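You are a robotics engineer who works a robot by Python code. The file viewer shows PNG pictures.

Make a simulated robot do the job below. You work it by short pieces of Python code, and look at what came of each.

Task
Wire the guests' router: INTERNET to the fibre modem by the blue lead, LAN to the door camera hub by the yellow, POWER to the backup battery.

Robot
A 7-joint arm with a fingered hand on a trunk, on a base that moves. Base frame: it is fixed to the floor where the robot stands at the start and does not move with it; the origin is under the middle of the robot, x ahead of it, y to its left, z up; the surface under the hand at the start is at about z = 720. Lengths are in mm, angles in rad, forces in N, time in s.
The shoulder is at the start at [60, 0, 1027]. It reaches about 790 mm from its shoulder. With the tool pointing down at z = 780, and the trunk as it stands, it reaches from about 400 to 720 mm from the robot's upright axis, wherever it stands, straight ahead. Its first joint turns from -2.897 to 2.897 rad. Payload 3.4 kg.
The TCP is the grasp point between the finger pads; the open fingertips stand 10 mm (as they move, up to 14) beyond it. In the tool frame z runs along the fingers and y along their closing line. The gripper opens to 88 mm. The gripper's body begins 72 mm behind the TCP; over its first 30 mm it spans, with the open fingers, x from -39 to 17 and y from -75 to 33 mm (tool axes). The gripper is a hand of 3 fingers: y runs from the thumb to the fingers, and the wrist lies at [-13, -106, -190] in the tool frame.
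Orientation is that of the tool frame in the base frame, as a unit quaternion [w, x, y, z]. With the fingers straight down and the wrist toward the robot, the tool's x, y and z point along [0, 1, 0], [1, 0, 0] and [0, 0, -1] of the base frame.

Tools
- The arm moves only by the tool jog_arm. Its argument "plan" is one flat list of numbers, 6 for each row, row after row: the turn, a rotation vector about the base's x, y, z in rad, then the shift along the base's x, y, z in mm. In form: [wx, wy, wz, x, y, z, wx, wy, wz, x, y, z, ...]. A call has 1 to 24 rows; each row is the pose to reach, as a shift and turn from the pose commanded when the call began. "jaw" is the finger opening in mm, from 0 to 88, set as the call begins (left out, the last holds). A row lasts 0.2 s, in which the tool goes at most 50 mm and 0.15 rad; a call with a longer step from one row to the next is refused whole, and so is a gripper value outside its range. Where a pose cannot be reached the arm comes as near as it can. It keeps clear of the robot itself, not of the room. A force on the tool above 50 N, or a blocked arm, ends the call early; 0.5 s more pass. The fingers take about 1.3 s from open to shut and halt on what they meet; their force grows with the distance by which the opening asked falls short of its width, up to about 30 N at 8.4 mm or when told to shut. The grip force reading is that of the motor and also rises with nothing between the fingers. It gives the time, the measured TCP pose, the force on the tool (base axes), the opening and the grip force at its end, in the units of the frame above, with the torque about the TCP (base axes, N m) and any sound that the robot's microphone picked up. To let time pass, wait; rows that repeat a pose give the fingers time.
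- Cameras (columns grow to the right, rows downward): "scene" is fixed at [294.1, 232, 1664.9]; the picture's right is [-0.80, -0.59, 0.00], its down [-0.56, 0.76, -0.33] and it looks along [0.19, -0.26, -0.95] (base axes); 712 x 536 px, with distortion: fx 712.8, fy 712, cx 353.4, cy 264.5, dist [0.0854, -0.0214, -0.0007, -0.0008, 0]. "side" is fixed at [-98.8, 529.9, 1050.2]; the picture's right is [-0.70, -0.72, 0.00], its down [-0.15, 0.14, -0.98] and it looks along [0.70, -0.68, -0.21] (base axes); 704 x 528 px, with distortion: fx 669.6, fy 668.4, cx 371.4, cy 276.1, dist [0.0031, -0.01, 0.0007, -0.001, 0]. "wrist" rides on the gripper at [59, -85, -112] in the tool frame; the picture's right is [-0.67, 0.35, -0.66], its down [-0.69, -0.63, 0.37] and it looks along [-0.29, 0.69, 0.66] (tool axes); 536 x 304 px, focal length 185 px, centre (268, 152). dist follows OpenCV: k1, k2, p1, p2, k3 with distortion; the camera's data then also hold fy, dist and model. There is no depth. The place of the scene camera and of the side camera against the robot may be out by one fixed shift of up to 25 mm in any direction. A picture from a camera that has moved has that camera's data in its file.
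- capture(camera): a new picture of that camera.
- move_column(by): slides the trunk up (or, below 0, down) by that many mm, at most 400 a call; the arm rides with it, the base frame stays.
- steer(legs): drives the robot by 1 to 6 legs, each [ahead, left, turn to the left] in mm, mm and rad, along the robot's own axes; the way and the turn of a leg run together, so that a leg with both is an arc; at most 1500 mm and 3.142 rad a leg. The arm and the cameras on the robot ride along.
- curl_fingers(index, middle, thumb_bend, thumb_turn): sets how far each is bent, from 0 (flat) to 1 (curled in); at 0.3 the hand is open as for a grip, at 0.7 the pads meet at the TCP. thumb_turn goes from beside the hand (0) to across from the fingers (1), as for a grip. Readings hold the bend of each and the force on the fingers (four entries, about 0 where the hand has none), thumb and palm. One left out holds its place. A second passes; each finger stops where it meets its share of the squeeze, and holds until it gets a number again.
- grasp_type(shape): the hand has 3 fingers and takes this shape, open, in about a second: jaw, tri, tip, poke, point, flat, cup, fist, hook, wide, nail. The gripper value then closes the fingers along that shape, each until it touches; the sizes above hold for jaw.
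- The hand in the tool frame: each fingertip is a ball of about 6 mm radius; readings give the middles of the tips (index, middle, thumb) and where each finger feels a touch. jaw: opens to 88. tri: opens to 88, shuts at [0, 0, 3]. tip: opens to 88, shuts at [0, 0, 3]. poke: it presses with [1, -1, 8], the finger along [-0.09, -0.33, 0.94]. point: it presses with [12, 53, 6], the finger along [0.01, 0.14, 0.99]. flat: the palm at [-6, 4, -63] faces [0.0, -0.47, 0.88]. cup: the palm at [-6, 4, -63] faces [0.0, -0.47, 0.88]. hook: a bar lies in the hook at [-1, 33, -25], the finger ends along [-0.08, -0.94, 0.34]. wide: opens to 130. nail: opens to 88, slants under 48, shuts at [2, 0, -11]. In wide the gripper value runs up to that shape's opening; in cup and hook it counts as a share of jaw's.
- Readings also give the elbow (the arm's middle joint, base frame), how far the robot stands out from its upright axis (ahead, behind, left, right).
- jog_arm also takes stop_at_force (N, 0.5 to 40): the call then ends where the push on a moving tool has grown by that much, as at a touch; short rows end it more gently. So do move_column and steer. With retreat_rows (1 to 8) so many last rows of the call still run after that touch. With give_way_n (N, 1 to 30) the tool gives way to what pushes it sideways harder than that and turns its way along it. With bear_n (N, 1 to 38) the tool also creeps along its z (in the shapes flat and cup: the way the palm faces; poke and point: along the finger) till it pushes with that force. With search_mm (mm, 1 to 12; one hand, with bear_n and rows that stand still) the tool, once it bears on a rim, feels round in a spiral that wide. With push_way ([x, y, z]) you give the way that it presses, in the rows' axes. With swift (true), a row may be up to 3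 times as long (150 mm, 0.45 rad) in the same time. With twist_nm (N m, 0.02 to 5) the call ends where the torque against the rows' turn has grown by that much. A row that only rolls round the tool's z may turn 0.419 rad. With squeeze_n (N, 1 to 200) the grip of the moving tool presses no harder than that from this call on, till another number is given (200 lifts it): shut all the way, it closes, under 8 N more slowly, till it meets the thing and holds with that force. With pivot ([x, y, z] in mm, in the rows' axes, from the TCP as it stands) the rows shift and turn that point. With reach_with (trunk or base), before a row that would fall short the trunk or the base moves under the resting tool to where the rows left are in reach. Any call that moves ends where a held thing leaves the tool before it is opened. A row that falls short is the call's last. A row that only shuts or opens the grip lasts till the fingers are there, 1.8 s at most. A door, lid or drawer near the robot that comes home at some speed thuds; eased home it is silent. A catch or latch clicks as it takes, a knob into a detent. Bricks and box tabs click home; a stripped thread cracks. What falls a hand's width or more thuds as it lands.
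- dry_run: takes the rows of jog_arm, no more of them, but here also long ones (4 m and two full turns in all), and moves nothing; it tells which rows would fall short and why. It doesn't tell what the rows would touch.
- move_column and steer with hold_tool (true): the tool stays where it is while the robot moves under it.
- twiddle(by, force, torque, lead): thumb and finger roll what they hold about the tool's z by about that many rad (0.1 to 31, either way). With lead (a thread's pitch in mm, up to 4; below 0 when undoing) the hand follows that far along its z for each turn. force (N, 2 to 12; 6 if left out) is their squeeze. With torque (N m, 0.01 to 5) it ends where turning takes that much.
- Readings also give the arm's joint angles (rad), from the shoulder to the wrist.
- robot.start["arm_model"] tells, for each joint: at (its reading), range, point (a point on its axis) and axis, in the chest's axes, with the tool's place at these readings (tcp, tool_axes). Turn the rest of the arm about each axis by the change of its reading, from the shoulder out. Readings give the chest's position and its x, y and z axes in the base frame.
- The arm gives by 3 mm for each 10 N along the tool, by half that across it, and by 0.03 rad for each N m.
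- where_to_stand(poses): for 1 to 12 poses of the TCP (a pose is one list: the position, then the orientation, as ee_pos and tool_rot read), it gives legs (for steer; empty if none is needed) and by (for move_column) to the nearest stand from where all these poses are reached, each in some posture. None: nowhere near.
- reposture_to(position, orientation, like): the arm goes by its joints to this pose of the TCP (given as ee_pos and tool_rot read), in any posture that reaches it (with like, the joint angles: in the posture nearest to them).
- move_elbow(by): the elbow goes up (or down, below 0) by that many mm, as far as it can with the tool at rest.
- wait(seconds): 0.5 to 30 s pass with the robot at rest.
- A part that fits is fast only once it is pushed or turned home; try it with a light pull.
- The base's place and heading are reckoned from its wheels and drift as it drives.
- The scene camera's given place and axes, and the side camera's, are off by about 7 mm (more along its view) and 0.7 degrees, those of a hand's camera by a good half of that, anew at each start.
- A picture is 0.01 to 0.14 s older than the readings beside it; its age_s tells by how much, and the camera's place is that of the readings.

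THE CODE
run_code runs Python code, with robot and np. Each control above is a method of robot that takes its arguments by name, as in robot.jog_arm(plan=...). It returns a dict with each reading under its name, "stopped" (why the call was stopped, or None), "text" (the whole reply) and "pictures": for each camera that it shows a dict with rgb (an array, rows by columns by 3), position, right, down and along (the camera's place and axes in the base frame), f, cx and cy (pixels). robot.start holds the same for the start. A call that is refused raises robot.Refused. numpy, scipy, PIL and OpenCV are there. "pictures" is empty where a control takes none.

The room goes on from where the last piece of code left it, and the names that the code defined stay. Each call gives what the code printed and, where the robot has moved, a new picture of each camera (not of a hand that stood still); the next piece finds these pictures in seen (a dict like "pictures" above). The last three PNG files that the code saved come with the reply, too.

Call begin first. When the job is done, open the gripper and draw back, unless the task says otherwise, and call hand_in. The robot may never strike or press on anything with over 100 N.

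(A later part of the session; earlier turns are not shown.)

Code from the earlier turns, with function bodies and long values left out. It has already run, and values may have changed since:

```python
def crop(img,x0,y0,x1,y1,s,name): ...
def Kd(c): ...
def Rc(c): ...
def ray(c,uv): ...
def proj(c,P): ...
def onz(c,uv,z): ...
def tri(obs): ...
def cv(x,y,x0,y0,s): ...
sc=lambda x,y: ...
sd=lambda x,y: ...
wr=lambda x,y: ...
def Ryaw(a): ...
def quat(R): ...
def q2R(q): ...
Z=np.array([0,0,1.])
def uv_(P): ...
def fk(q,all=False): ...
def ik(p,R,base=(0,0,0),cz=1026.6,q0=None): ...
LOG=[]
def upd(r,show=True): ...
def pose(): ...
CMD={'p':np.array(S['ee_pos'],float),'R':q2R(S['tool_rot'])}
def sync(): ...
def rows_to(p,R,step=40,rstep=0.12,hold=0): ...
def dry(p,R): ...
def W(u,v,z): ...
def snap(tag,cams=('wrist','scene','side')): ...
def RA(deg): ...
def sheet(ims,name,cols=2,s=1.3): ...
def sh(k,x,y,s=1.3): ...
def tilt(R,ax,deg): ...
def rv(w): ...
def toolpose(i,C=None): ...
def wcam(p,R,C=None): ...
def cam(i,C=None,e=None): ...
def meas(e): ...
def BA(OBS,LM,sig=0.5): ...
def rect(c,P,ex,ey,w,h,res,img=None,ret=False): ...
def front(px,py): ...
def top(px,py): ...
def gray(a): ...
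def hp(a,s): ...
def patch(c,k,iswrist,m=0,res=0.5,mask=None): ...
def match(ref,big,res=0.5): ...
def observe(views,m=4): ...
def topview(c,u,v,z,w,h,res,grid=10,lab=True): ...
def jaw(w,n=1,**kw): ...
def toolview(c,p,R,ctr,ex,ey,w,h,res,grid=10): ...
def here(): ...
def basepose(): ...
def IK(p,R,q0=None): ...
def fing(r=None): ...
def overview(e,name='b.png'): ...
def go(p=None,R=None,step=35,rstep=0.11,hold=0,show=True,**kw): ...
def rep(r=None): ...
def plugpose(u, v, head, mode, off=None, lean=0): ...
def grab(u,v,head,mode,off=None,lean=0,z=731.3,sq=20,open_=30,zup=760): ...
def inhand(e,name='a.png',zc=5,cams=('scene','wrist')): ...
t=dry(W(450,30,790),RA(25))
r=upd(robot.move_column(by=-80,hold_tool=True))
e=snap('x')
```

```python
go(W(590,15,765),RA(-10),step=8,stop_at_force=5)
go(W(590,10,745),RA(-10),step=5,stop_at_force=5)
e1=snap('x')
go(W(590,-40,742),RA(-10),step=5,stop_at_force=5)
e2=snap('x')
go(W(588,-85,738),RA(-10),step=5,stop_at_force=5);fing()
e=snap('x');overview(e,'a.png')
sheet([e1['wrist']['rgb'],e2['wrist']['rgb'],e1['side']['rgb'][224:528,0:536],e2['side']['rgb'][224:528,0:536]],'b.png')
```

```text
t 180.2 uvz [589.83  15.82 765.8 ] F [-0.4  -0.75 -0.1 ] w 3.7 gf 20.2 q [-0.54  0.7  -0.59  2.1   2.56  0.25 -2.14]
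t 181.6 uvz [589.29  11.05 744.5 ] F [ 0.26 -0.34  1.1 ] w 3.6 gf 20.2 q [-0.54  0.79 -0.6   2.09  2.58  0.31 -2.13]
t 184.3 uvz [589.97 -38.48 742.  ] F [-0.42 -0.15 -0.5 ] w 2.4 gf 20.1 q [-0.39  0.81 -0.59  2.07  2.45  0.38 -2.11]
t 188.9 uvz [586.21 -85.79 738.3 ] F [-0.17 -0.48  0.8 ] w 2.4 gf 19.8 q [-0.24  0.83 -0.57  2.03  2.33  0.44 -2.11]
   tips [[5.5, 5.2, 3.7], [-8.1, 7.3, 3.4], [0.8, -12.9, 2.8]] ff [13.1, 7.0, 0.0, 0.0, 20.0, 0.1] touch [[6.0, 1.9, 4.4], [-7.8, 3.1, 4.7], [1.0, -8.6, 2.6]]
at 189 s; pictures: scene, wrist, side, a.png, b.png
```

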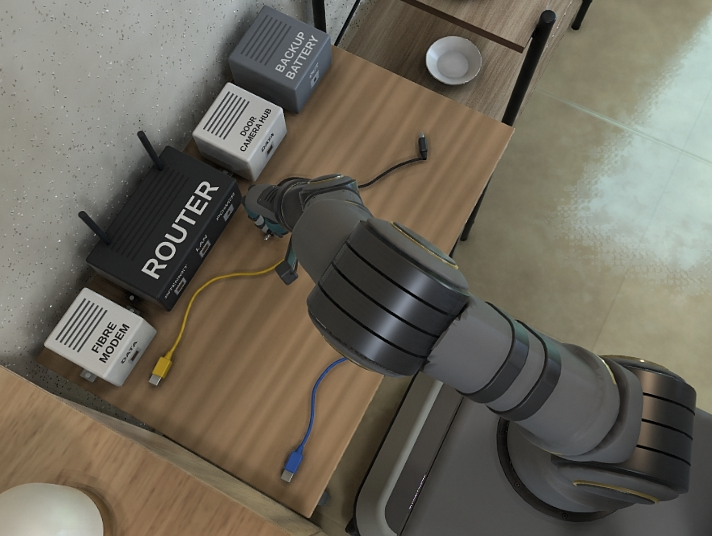

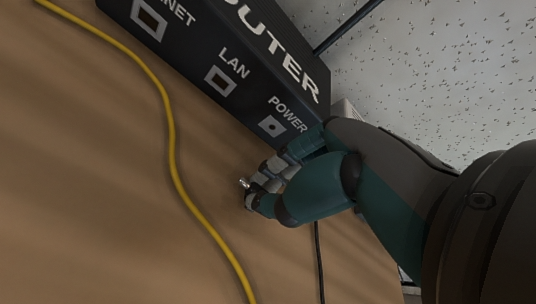

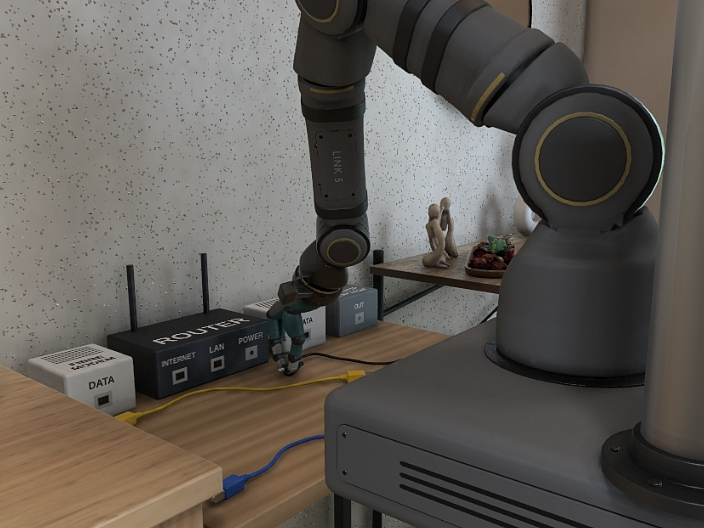

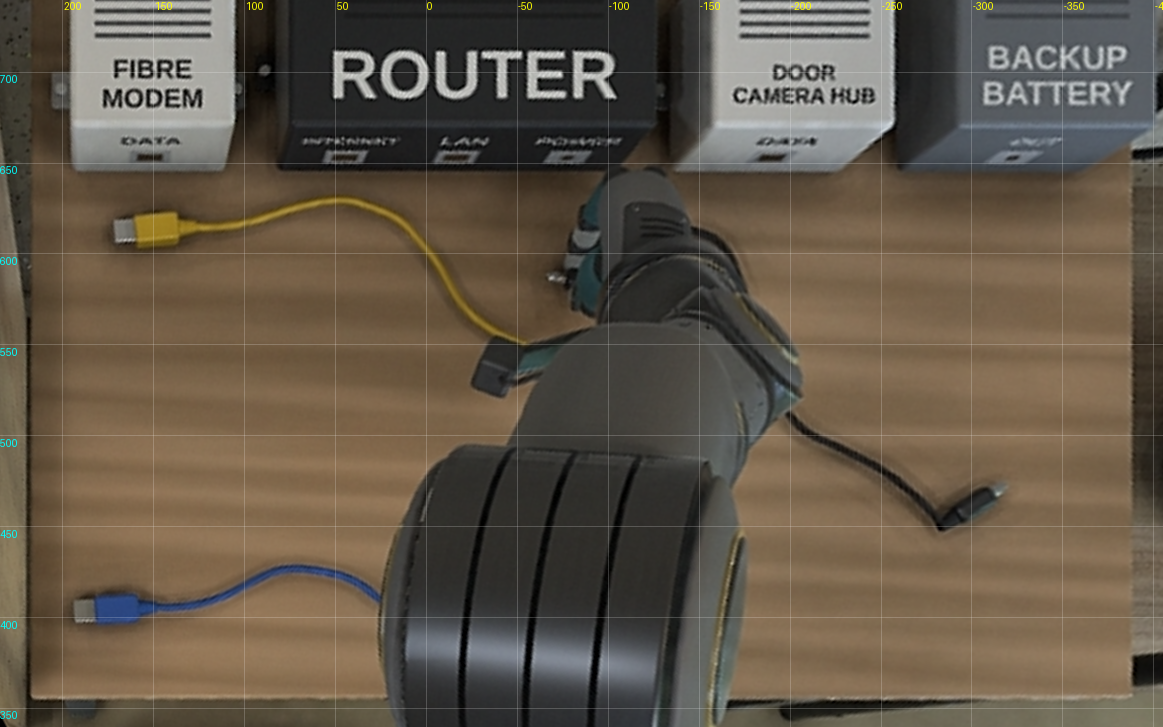

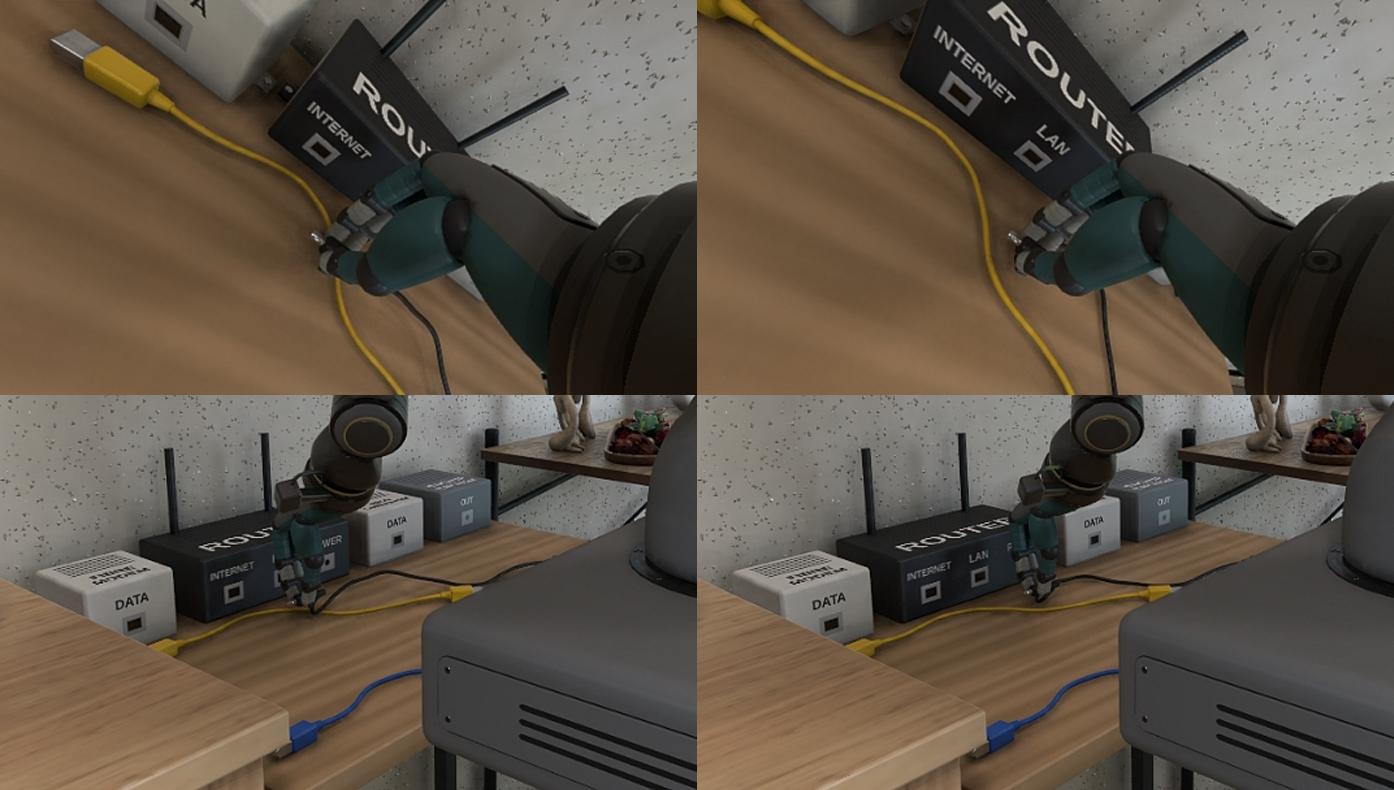

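```python
go(W(583,-85,738),RA(-20),step=4,rstep=0.05,show=False)
r=go(W(583,-85,731.5),step=2,stop_at_force=3)
jaw(28,5)
go(W(583,-85,790),step=10,show=False)
go(W(560,-85,900),step=25)
def replace(p,R,q0):
    q,er=IK(p,R,q0);print('ik',q,er)
    r=upd(robot.reposture_to(position=[float(x) for x in p],orientation=[float(x) for x in quat(R)],like=[float(x) for x in q]),False);sync();rep();return r
replace(W(560,60,900),RA(0),[-.1,.2,0,2.1,0,.2,0])
e=snap('x');overview(e,'a.png')
```

```text
STOP: stopped in row 4: the force on the tool changed by as much as was asked; the commanded pose now lies on the row's line, as far along as the tool got
t 191.6 uvz [583.81 -84.87 734.8 ] F [-0.09  0.11  2.3 ] w 2.1 gf 19.7 q [-0.33  0.85 -0.62  2.05  2.52  0.36 -2.07]
t 196.7 uvz [560.82 -85.54 900.4 ] F [0.61 0.02 0.3 ] w 28.5 gf 0.1 q [ 0.73  0.17  0.49  2.19  2.44 -0.2  -2.4 ]
ik [-0.26  0.11 -0.19  2.23 -0.24  0.16  0.32] 0.00492436567223098
t 199.8 uvz [560.51  59.36 900.2 ] F [ 0.26 -1.04 -0.1 ] w 28.5 gf 0.0 q [-0.34  0.12 -0.27  2.23 -0.17  0.16  0.26]
at 200 s; pictures: scene, wrist, side, a.png
```

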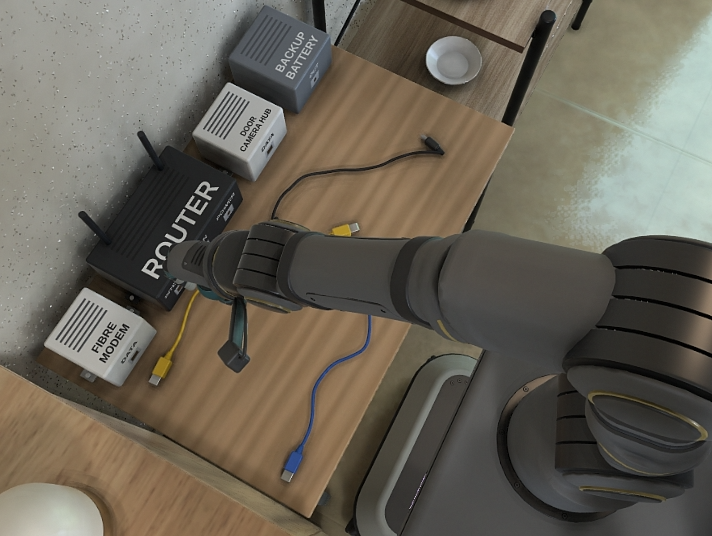

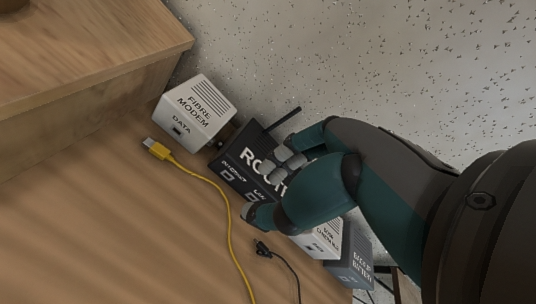

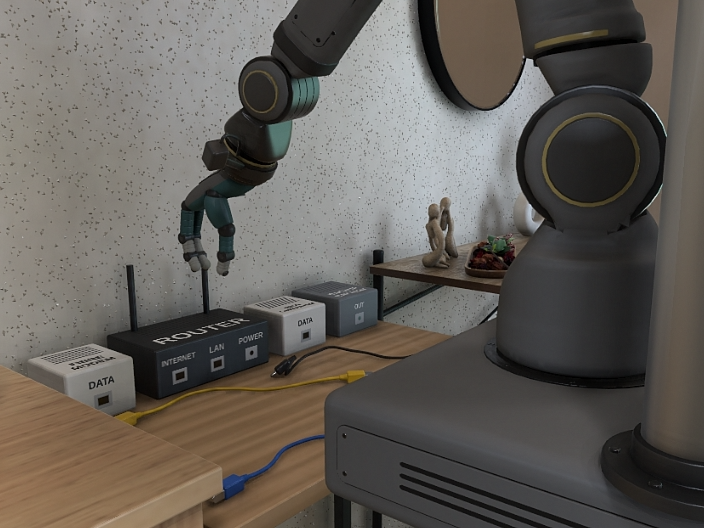

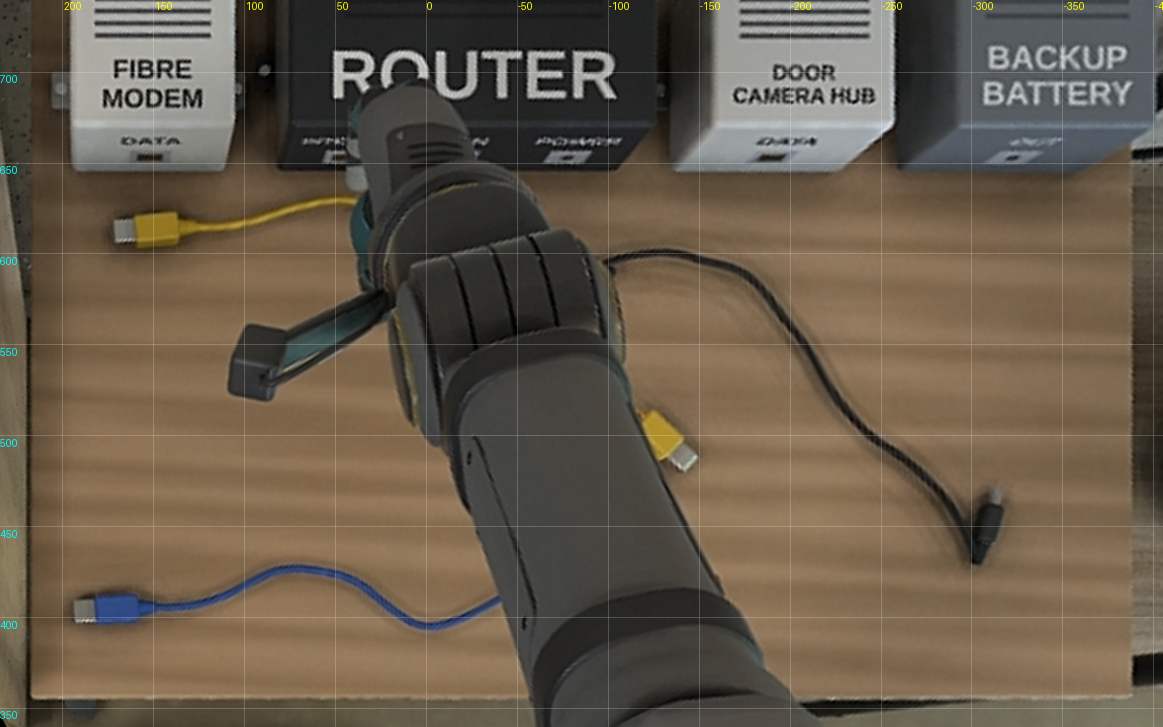

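```python
ev=LOG[-1]
go(W(520,-150,790),RA(-40),hold=2)
e=snap('x');i=len(LOG)-1
sheet([topview(cam('scene',e=ev),497,-128,733,80,50,0.125),topview(cam(i),497,-128,733,80,50,0.125)],'a.png',2,1)
```

```text
t 201.8 uvz [ 519.13 -148.7   789.2 ] F [ 0.38 -0.56 -0.39] w 28.5 gf 0.1 q [-0.28  0.57 -0.69  2.26 -0.38 -0.18  0.89]
at 202 s; pictures: scene, wrist, side, a.png
```

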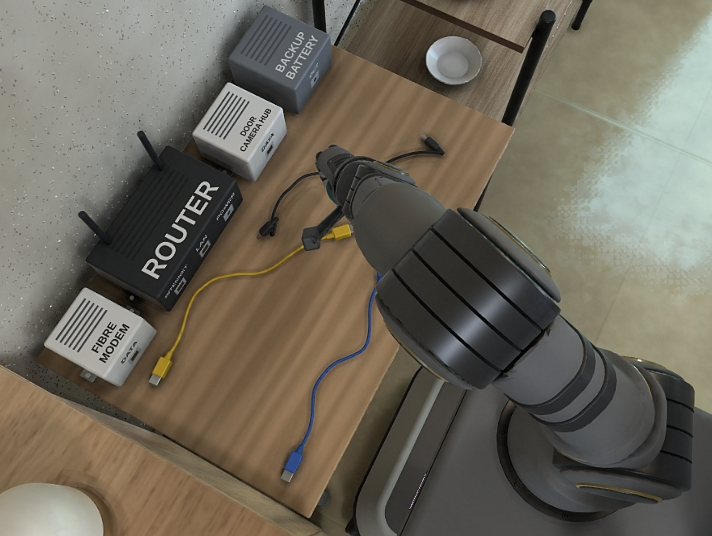

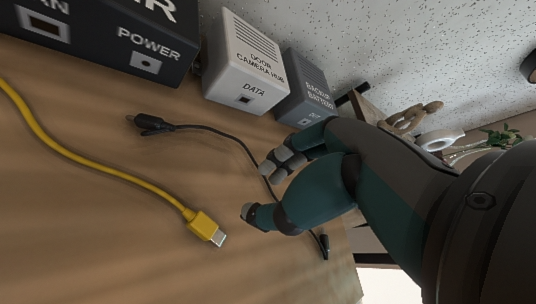

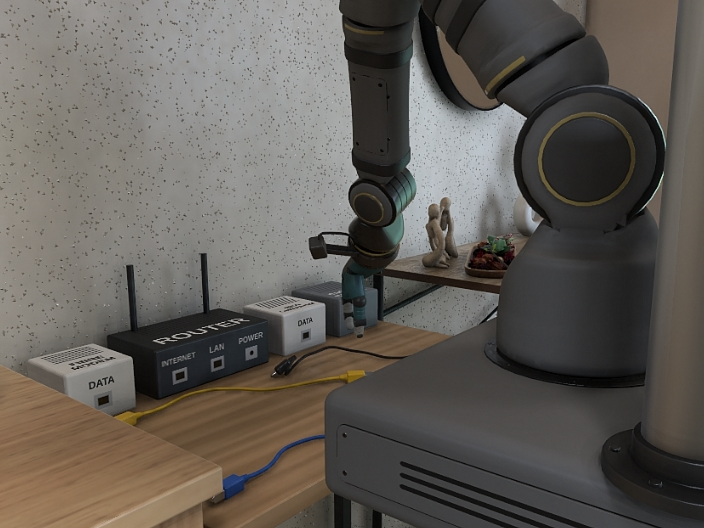

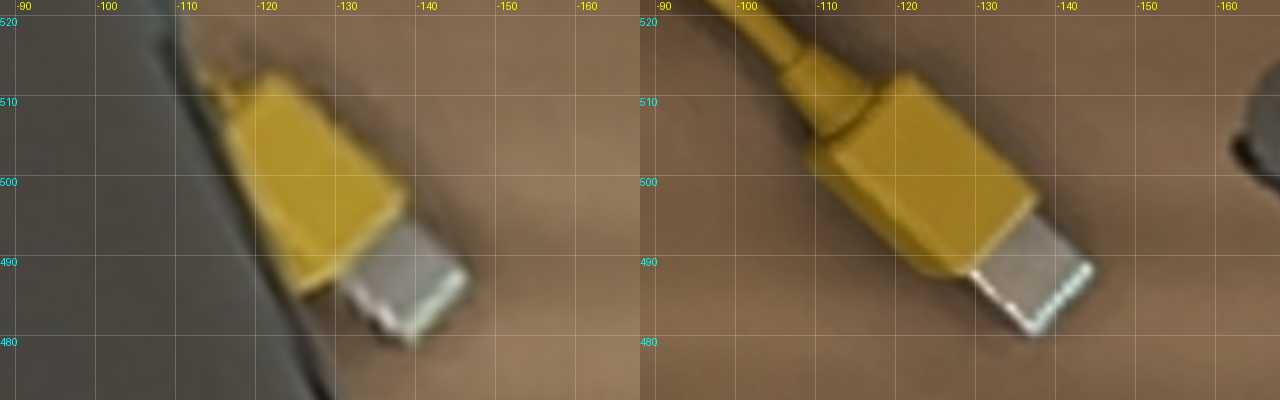

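```python
e0,e1=grab(500,-125,-134,'A',off=2)
go(CMD['p']+15*Z,step=4);fing()
go(W(455,-185,748),RA(-35),step=6,show=False)
go(W(455,-235,755),RA(-25),step=6,hold=1);fing()
e=snap('x');overview(e,'b.png')
sheet(inhand(e0,zc=-2,cams=['wrist'])+inhand(e,zc=-2,cams=['wrist']),'a.png',2,1)
```

```text
t 205.5 uvz [ 501.82 -123.4   732.5 ] F [-0.58  0.98  0.1 ] w 28.5 gf 0.1 q [-0.43  0.81 -0.7   2.29 -0.14 -0.32  0.95]
   tips [[5.4, 20.0, 3.1], [-9.5, 19.5, 3.3], [0.3, -20.3, 1.6]] ff [0.0, 0.0, 0.1, 0.0, 0.0, 0.0] touch None
t 208.2 uvz [ 501.72 -123.39  732.5 ] F [ 0.23 -0.03 -0.11] w 8.2 gf 20.0 q [-0.43  0.81 -0.71  2.29 -0.14 -0.32  0.95]
   tips [[8.0, 7.8, 3.3], [-10.3, 9.4, 3.0], [-0.5, -12.5, 1.9]] ff [12.5, 7.9, 0.0, 0.0, 20.2, 0.0] touch [[8.2, 4.4, 2.7], [-10.3, 7.0, 3.0], [0.1, -8.8, 2.6]]
t 209.4 uvz [ 500.24 -122.38  746.4 ] F [-0.3   0.04 -0.5 ] w 8.1 gf 20.3 q [-0.45  0.75 -0.73  2.32 -0.16 -0.28  0.94]
   tips [[8.0, 7.8, 3.3], [-10.3, 9.4, 3.0], [1.4, -13.1, 1.8]] ff [12.9, 6.5, 0.1, 0.0, 19.4, 0.0] touch [[8.3, 5.2, 3.1], [-9.9, 7.0, 3.1], [0.1, -9.0, 2.3]]
t 215.2 uvz [ 454.59 -233.54  755.5 ] F [-0.19  0.13  0.  ] w 4.9 gf 14.2 q [ 0.15  0.72 -0.69  2.25 -0.91 -0.63  0.89]
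   tips [[5.3, 2.3, 1.3], [-10.0, 9.6, 4.1], [-2.3, -10.3, 1.5]] ff [6.0, 8.7, 0.0, 0.0, 10.5, 0.1] touch [[1.7, 3.5, 7.6], [-9.1, 7.2, 3.7], [-3.3, -6.6, 3.2]]
at 215 s; pictures: scene, wrist, side, b.png, a.png
```

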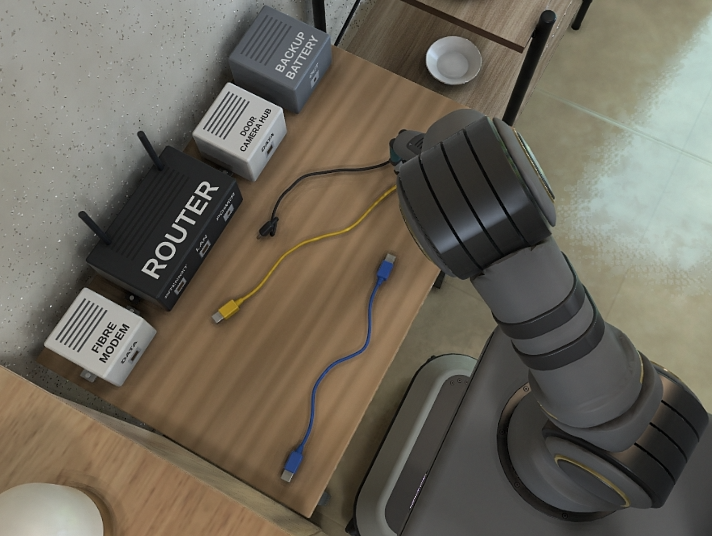

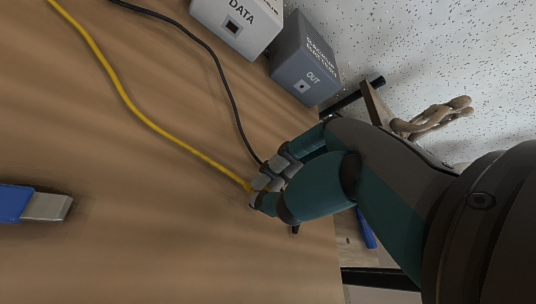

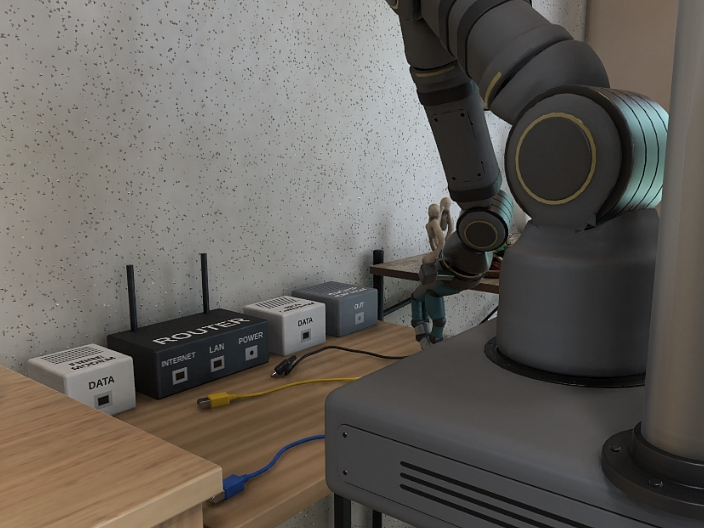

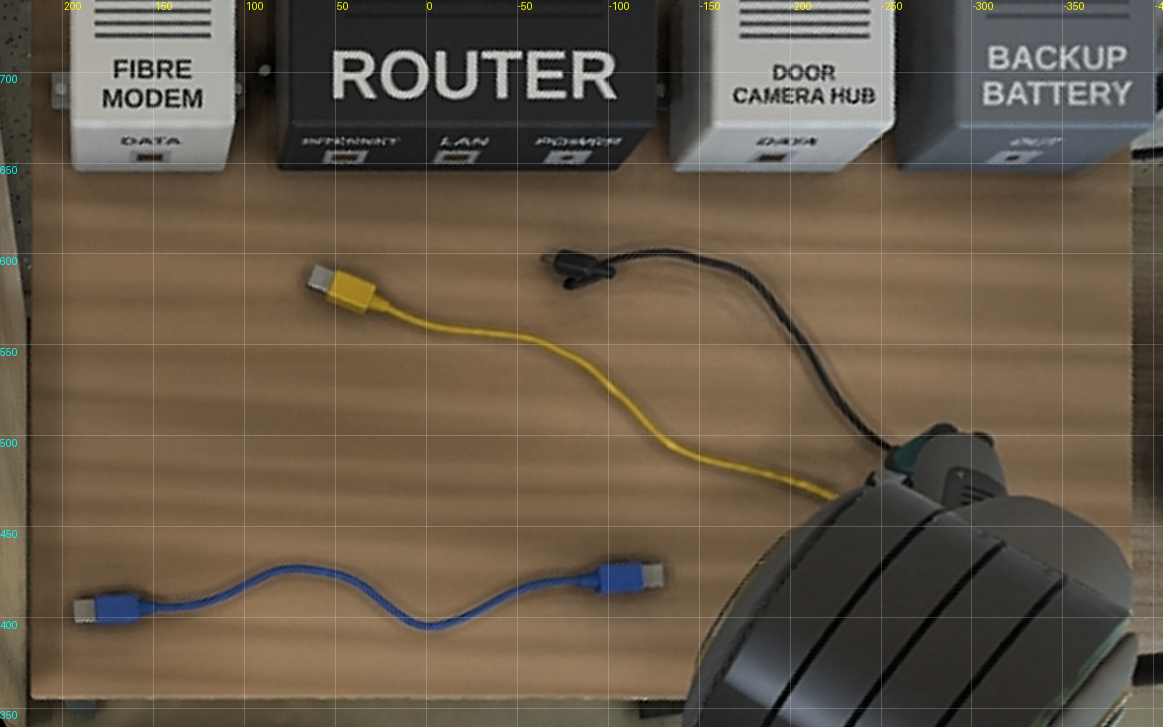

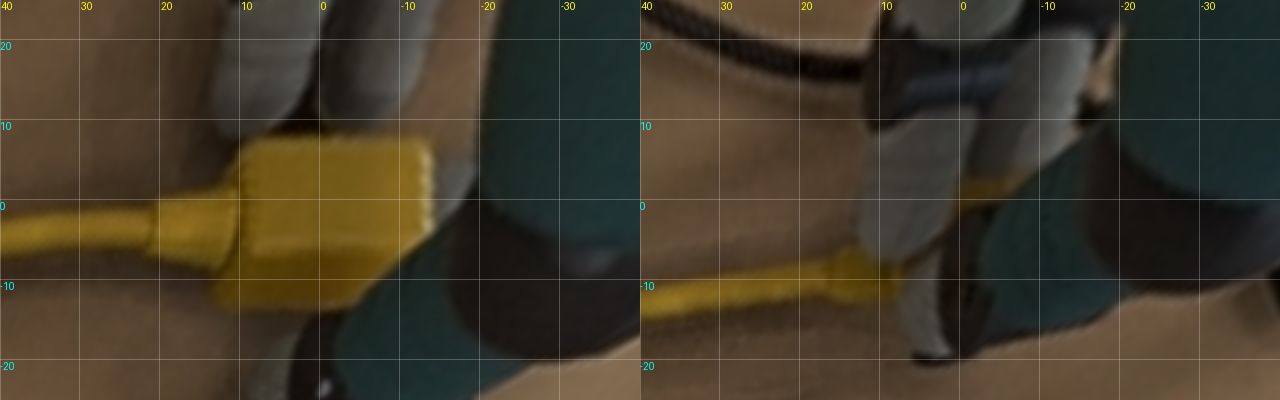

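```python
r=go(W(455,-235,732),step=2,stop_at_force=2.5);fing()
jaw(30,5)
go(W(455,-235,790),step=10,show=False)
go(W(490,-280,790),RA(-25),hold=2)
e=snap('x');i=len(LOG)-1;overview(e,'b.png')
sheet([topview(cam('scene',e=e),455,-238,733,80,50,0.125),topview(cam(i),455,-238,733,80,50,0.125)],'a.png',2,1)
```

```text
STOP: stopped in row 11: the force on the tool changed by as much as was asked; the commanded pose now lies on the row's line, as far along as the tool got
t 218.0 uvz [ 455.01 -234.2   739.3 ] F [0.33 0.96 1.  ] w 6.0 gf 16.8 q [ 0.17  0.78 -0.67  2.22 -0.85 -0.66  0.86]
   tips [[4.6, 1.3, 1.8], [-9.8, 10.4, 3.0], [-1.8, -9.5, 1.9]] ff [11.8, 10.2, 0.1, 0.0, 13.1, 0.0] touch [[0.9, 3.3, 6.9], [-8.6, 8.0, 3.1], [-2.6, -6.0, 1.6]]
t 222.8 uvz [ 489.61 -280.46  788.1 ] F [ 0.58 -0.5  -0.07] w 30.0 gf 0.1 q [ 0.28  0.69 -0.63  2.02 -1.27 -0.54  1.21]
at 223 s; pictures: scene, wrist, side, b.png, a.png
```

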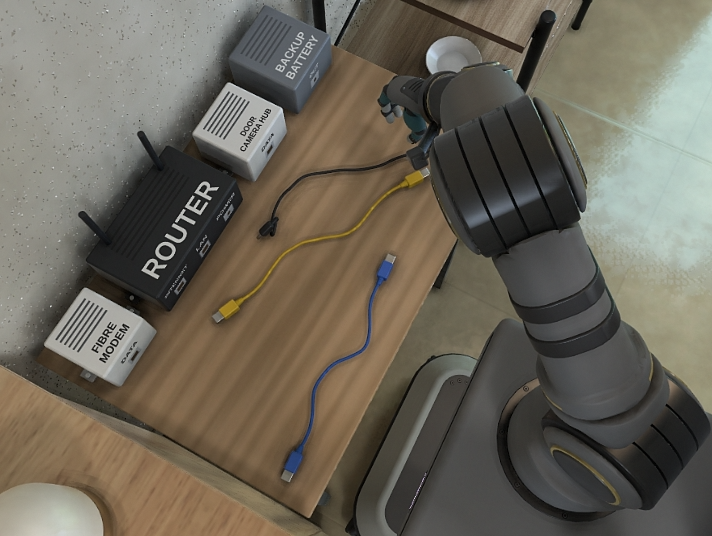

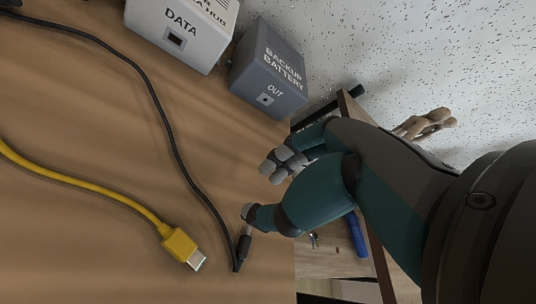

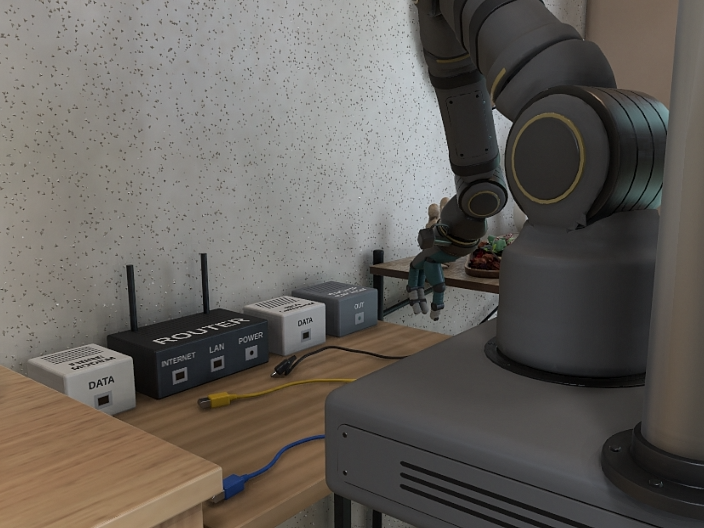

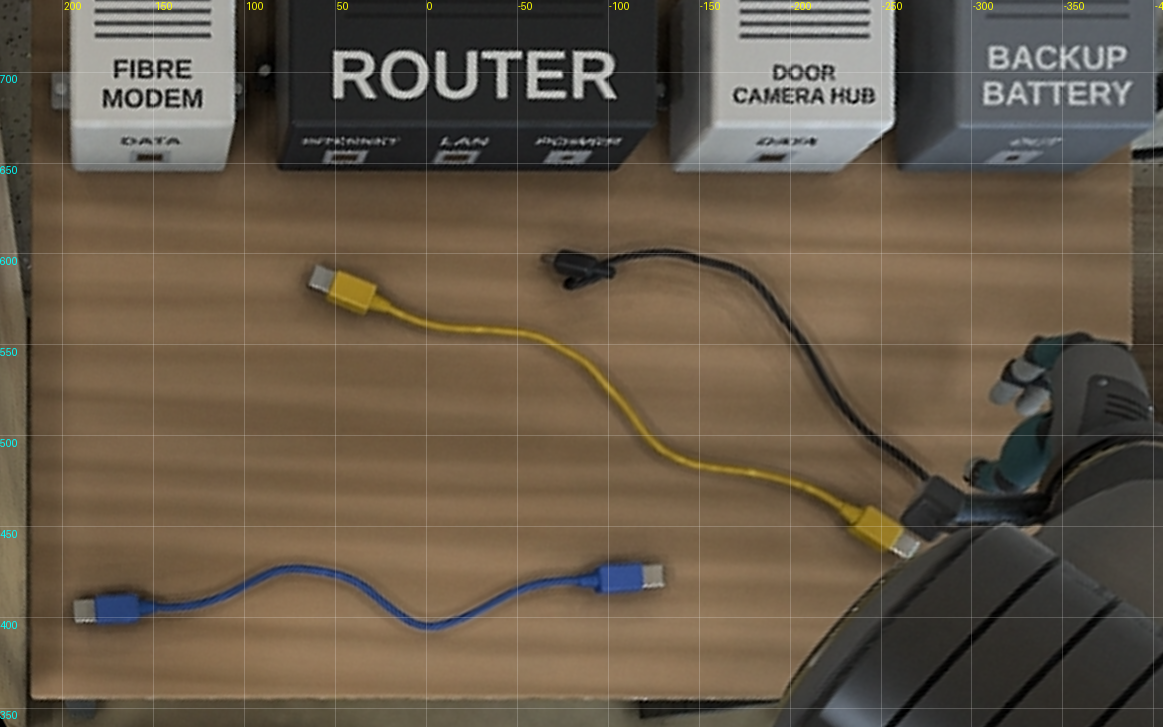

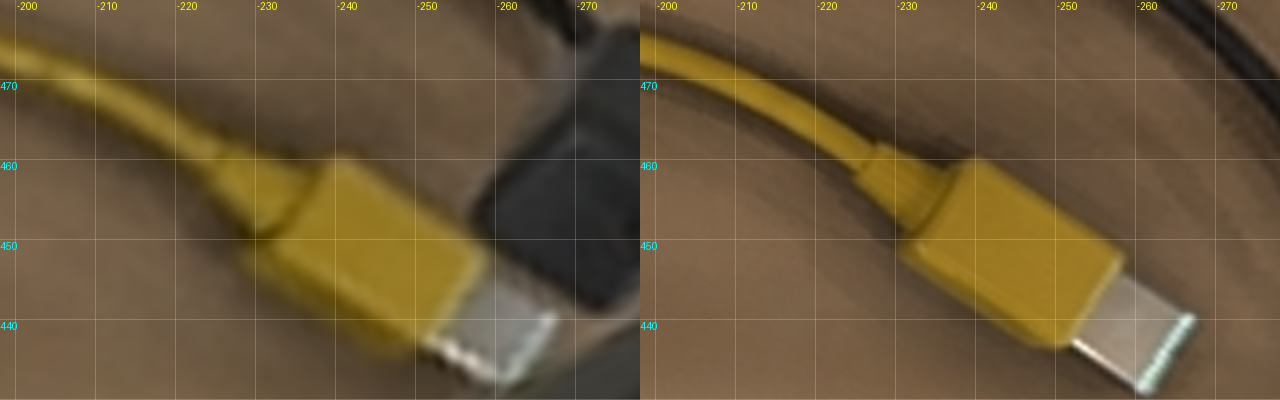

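```python
def grab(u,v,head,mode,off=1.5,lean=0,sq=12,zup=760,dz=0.0):
    p,R=plugpose(u,v,head,mode,off if mode=='A' else -off,lean)
    go(p+zup*Z,R,hold=1,show=False)
    go(p+738*Z,step=6,show=False,stop_at_force=4,hold=1)
    er=pose()[0]-CMD['p'];er[2]=0
    r=go(p-0.7*er+727*Z,step=1,stop_at_force=2);fing()
    if dz: go(CMD['p']+dz*Z,hold=1)
    e0=snap('pregrab')
    r=jaw(0,4,squeeze_n=sq);rep(r);fing()
    e1=snap('grab');return e0,e1
e0,e1=grab(448.7,-245,-124,'A')
go(CMD['p']+15*Z,step=3,hold=1);fing();e2=snap('x')
for k in range(3):
    upd(robot.wait(seconds=3),False);rep();fing()
e3=snap('x')
sheet(sum([inhand(x,zc=-2,cams=['wrist']) for x in (e0,e1,e2,e3)],[]),'a.png',2,1)
```

```text
STOP: stopped in row 12: the force on the tool changed by as much as was asked; the commanded pose now lies on the row's line, as far along as the tool got
t 227.7 uvz [ 448.52 -245.04  729.4 ] F [ 0.68 -0.19  1.7 ] w 31.2 gf 0.1 q [ 0.16  0.82 -0.66  2.22 -0.71 -0.62  0.89]
   tips [[5.3, 21.4, 2.8], [-9.0, 21.4, 2.7], [-0.2, -20.9, 1.8]] ff [0.1, 1.4, 0.1, 0.0, 0.0, 0.0] touch [None, [-7.1, 19.6, 9.4], None]
t 229.7 uvz [ 449.08 -244.61  730.4 ] F [ 0.31 -0.25  1.25] w 11.1 gf 11.9 q [ 0.16  0.82 -0.66  2.22 -0.72 -0.62  0.89]
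   tips [[4.5, 10.7, 2.9], [-9.6, 9.1, 3.0], [1.5, -13.9, 1.6]] ff [6.0, 5.7, 0.1, 0.0, 10.8, 0.0] touch [[5.1, 5.8, 3.4], [-7.9, 4.8, 4.2], [-0.3, -9.4, 1.6]]
t 231.1 uvz [ 448.89 -245.29  745.3 ] F [ 0.52 -0.67  0.  ] w 10.4 gf 11.8 q [ 0.16  0.76 -0.67  2.24 -0.76 -0.58  0.9 ]
   tips [[4.5, 10.7, 2.9], [-9.2, 9.4, 3.9], [1.5, -13.9, 1.6]] ff [6.0, 4.7, 0.1, 0.1, 10.8, 0.0] touch [[5.1, 5.3, 2.8], [-9.6, 5.1, 3.8], [0.4, -9.1, 1.9]]
t 234.1 uvz [ 448.99 -245.3   745.3 ] F [ 0.02 -0.06 -0.29] w 10.5 gf 11.3 q [ 0.16  0.76 -0.67  2.24 -0.76 -0.58  0.9 ]
   tips [[4.5, 10.7, 2.9], [-9.1, 7.7, 3.5], [1.5, -13.9, 1.6]] ff [6.2, 5.3, 0.1, 0.1, 11.4, 0.1] touch [[4.5, 6.2, 2.4], [-9.0, 5.5, 3.8], [0.0, -10.3, 1.6]]
t 237.1 uvz [ 448.99 -245.3   745.3 ] F [-0.01 -0.09  0.04] w 10.5 gf 11.4 q [ 0.16  0.76 -0.67  2.24 -0.76 -0.58  0.9 ]
   tips [[4.5, 10.7, 2.9], [-9.1, 7.7, 3.5], [1.5, -13.9, 1.6]] ff [5.9, 5.6, 0.0, 0.0, 11.5, 0.1] touch [[5.8, 5.7, 2.6], [-8.6, 5.1, 3.3], [-0.1, -10.0, 2.2]]
t 240.1 uvz [ 448.99 -245.3   745.3 ] F [-0.   -0.03 -0.17] w 10.5 gf 12.1 q [ 0.16  0.76 -0.67  2.24 -0.76 -0.58  0.9 ]
   tips [[4.5, 10.7, 2.9], [-9.1, 7.7, 3.5], [1.5, -13.9, 1.6]] ff [5.9, 5.7, 0.0, 0.0, 11.4, 0.0] touch [[6.2, 5.5, 2.9], [-9.4, 5.4, 3.1], [-0.6, -9.7, 2.0]]
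at 240 s; pictures: scene, wrist, side, a.png
```

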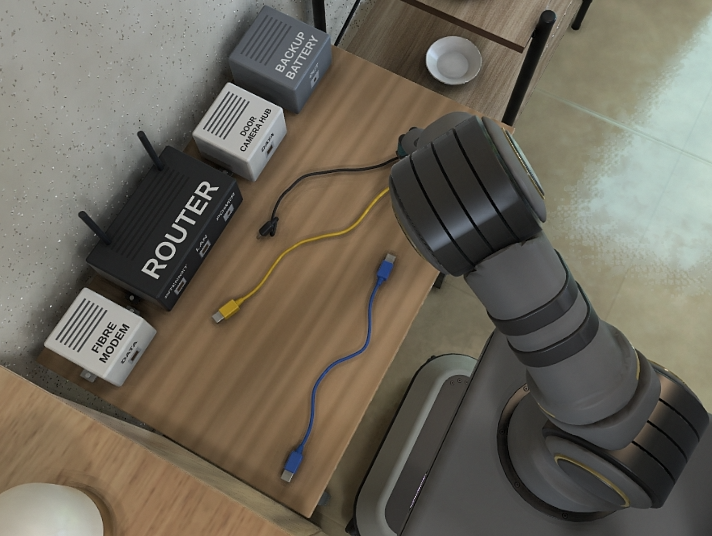

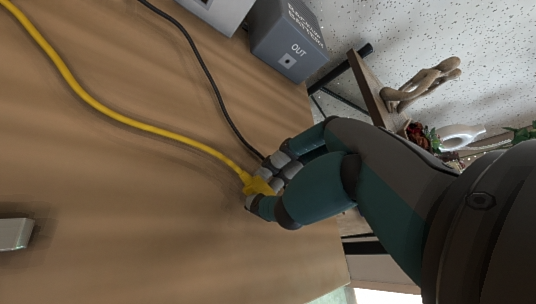

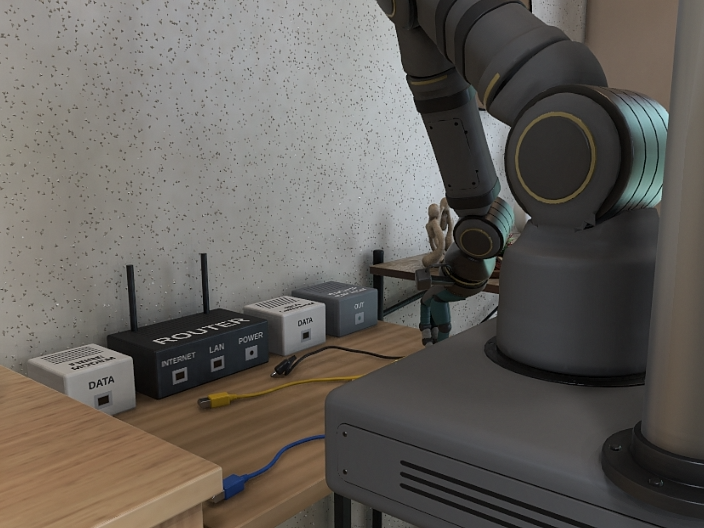

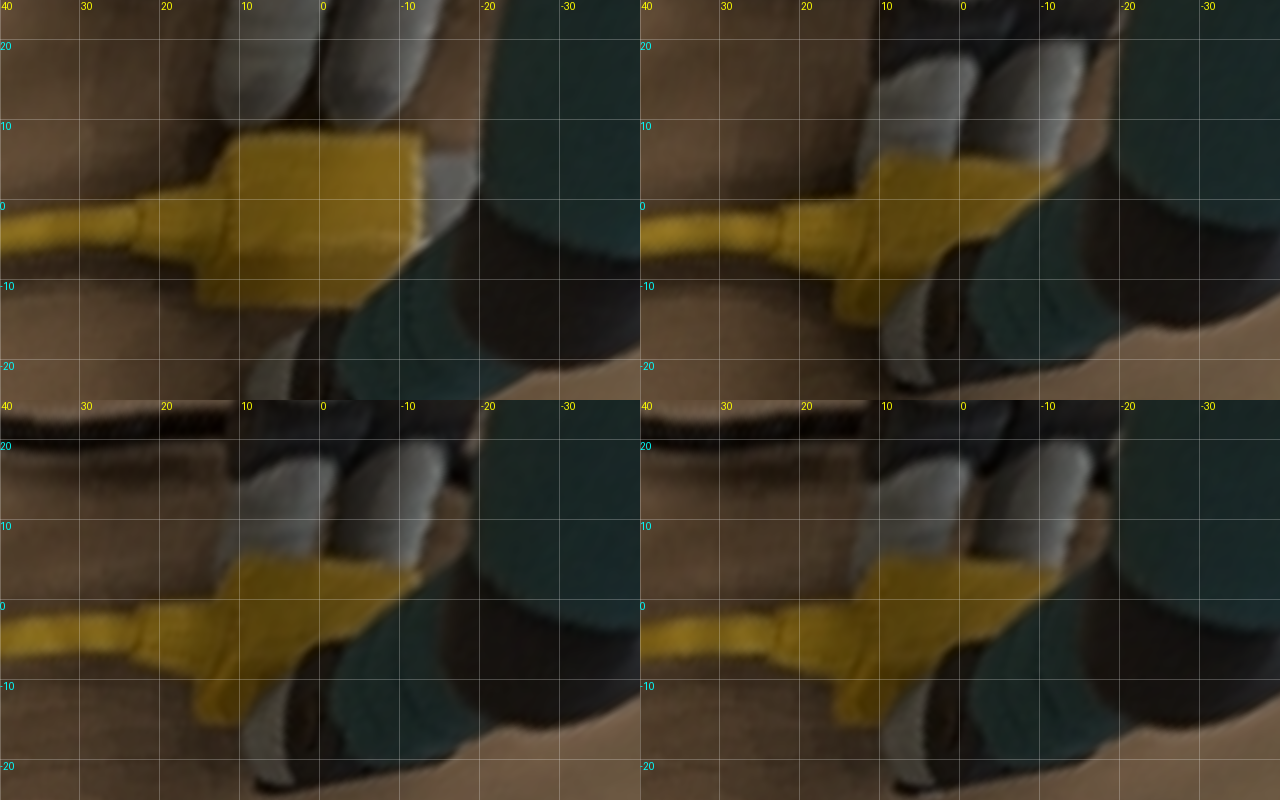

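```python
go(W(450,-250,790),step=8,show=False)
go(W(470,-310,790),RA(-15),step=8,show=False)
go(W(525,-330,770),RA(0),step=8,show=False)
go(W(528,-335,740),RA(0),step=5,hold=1);fing()
e=snap('x');overview(e,'b.png')
```

```text
t 248.1 uvz [ 528.08 -334.1   741.3 ] F [-0.63 -0.22  0.2 ] w 10.1 gf 11.4 q [ 0.54  1.06 -0.55  1.49 -1.56 -0.84  1.19]
   tips [[6.3, 9.2, 3.2], [-10.2, 7.6, 3.4], [-0.7, -13.4, 2.0]] ff [6.0, 5.5, 0.0, 0.1, 11.6, 0.0] touch [[5.7, 6.5, 3.2], [-10.6, 5.2, 3.8], [0.0, -10.4, 2.2]]
at 248 s; pictures: scene, wrist, side, b.png
```

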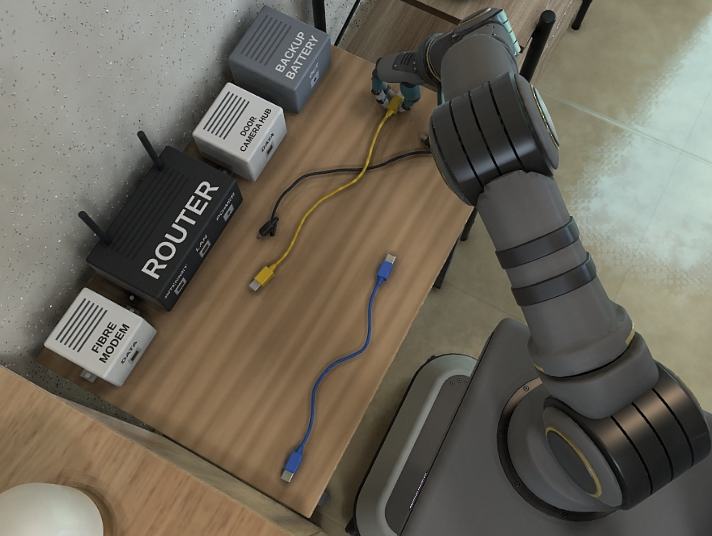

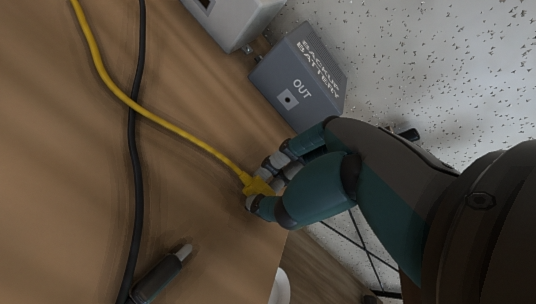

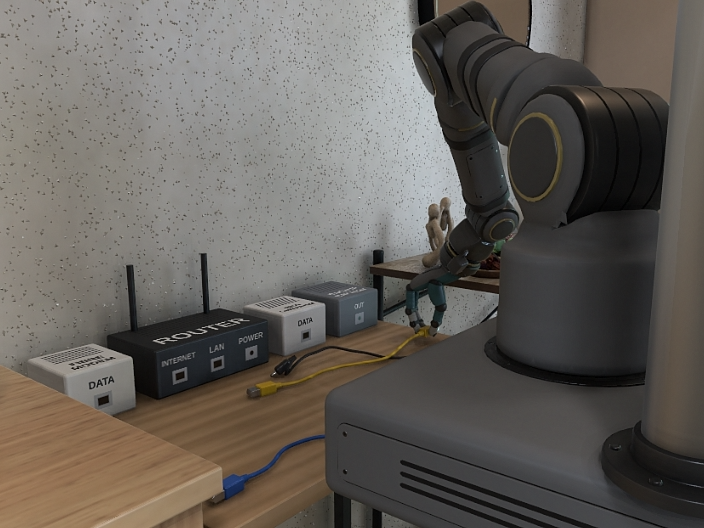

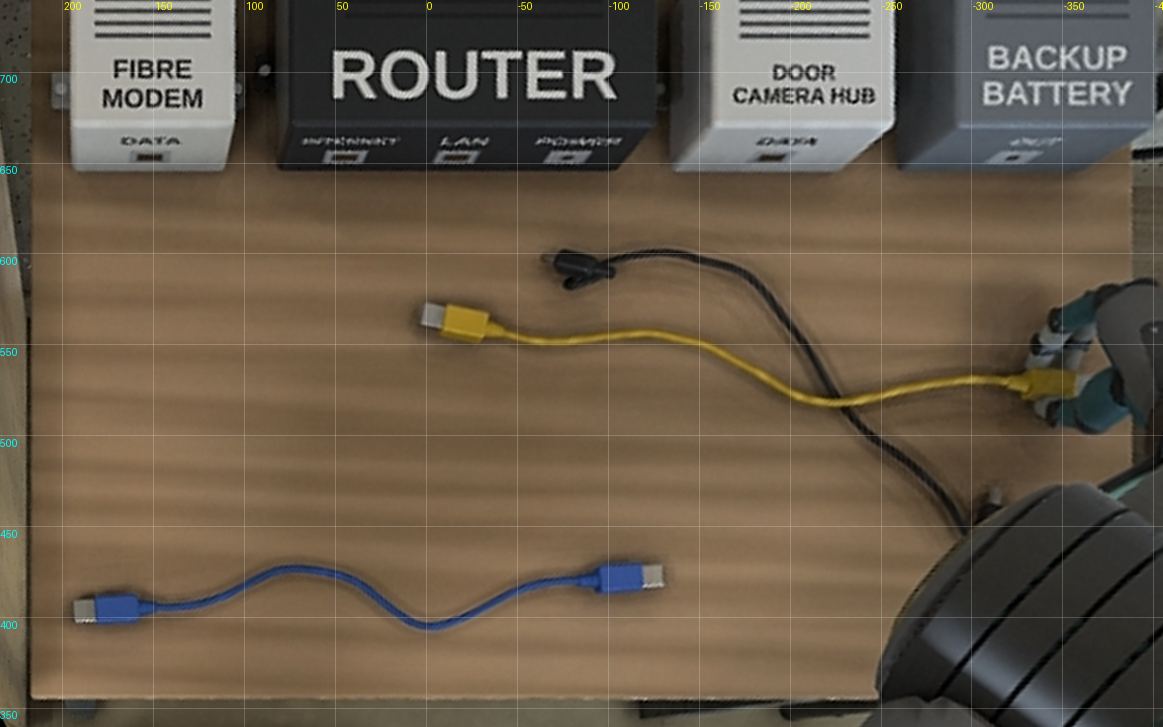

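```python
r=go(W(528,-335,729.5),step=2,stop_at_force=2)
jaw(30,5)
go(CMD['p']+60*Z,step=10,show=False)
go(W(520,-200,860),step=25)
e=snap('x')
for mode,q0 in (('A',[1,.6,.5,2.2,0,-.3,-.5]),('B',[0,.8,-.3,1.6,0,1.4,2.6])):
    for lean in (0,6):
        p,R=plugpose(422,-106,-87,mode,lean=lean);print(mode,IK(p+731*Z,R,q0))
        p,R=plugpose(634,48,0,mode,lean=lean);print(mode,IK(p+747*Z,R,[0,1.1,0,1.2,0,.8,-1.5 if mode=='A' else 1.5]))
        p,R=plugpose(634,153,0,mode,lean=lean);print(mode,IK(p+747*Z,R,[0,1.1,0,1.2,0,.8,-1.5 if mode=='A' else 1.5]))
sheet([topview(cam('scene'),422,-108,733,80,50,0.125),topview(cam(1),422,-108,733,80,50,0.125),topview(cam('scene'),404,172,733,80,50,0.125),topview(cam(8),404,172,733,80,50,0.125)],'a.png',2,1)
```

```text
t 249.7 uvz [ 527.67 -334.14  730.2 ] F [-0.1   0.01 -0.1 ] w 10.1 gf 12.6 q [ 0.55  1.08 -0.54  1.47 -1.54 -0.83  1.17]
t 255.4 uvz [ 519.55 -197.89  860.  ] F [0.14 1.8  0.  ] w 30.5 gf 0.1 q [ 0.12  0.43 -0.67  2.07 -1.75 -0.64  1.34]
A (array([ 1.36,  0.68,  0.59,  2.52, -0.45, -0.39, -0.53]), np.float64(0.001925408780419073))
A (array([ 0.41,  1.14,  0.4 ,  1.2 ,  0.33,  1.  , -1.96]), np.float64(0.0010558430559526619))
A (array([ 0.24,  1.13,  0.45,  1.24,  0.32,  0.85, -1.8 ]), np.float64(0.0009726089866869156))
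A (array([ 1.19,  0.63,  0.49,  2.57, -0.3 , -0.51, -0.62]), np.float64(0.5211008627177822))
A (array([ 0.49,  1.09,  0.47,  1.34,  0.32,  0.85, -2.05]), np.float64(0.0016219872648029145))
A (array([ 0.31,  1.09,  0.52,  1.37,  0.3 ,  0.7 , -1.88]), np.float64(0.0015974358231231577))
B (array([-0.  ,  0.87, -0.34,  1.81,  0.07,  1.12,  2.76]), np.float64(0.0006456075275893871))
B (array([-0.5 ,  1.1 , -0.38,  1.26, -0.32,  1.04,  2.07]), np.float64(0.0012311336446348172))
B (array([-0.6 ,  1.24, -0.31,  0.94, -0.29,  1.29,  2.17]), np.float64(0.0016983417835268713))
B (array([-0.08,  0.87, -0.37,  1.83,  0.03,  1.08,  2.87]), np.float64(0.0008066320569320748))
B (array([-0.58,  1.06, -0.45,  1.39, -0.32,  0.91,  2.16]), np.float64(0.0017554025113523516))
B (array([-0.67,  1.18, -0.35,  1.1 , -0.3 ,  1.16,  2.27]), np.float64(0.001386093855221852))
at 255 s; pictures: scene, wrist, side, a.png
```

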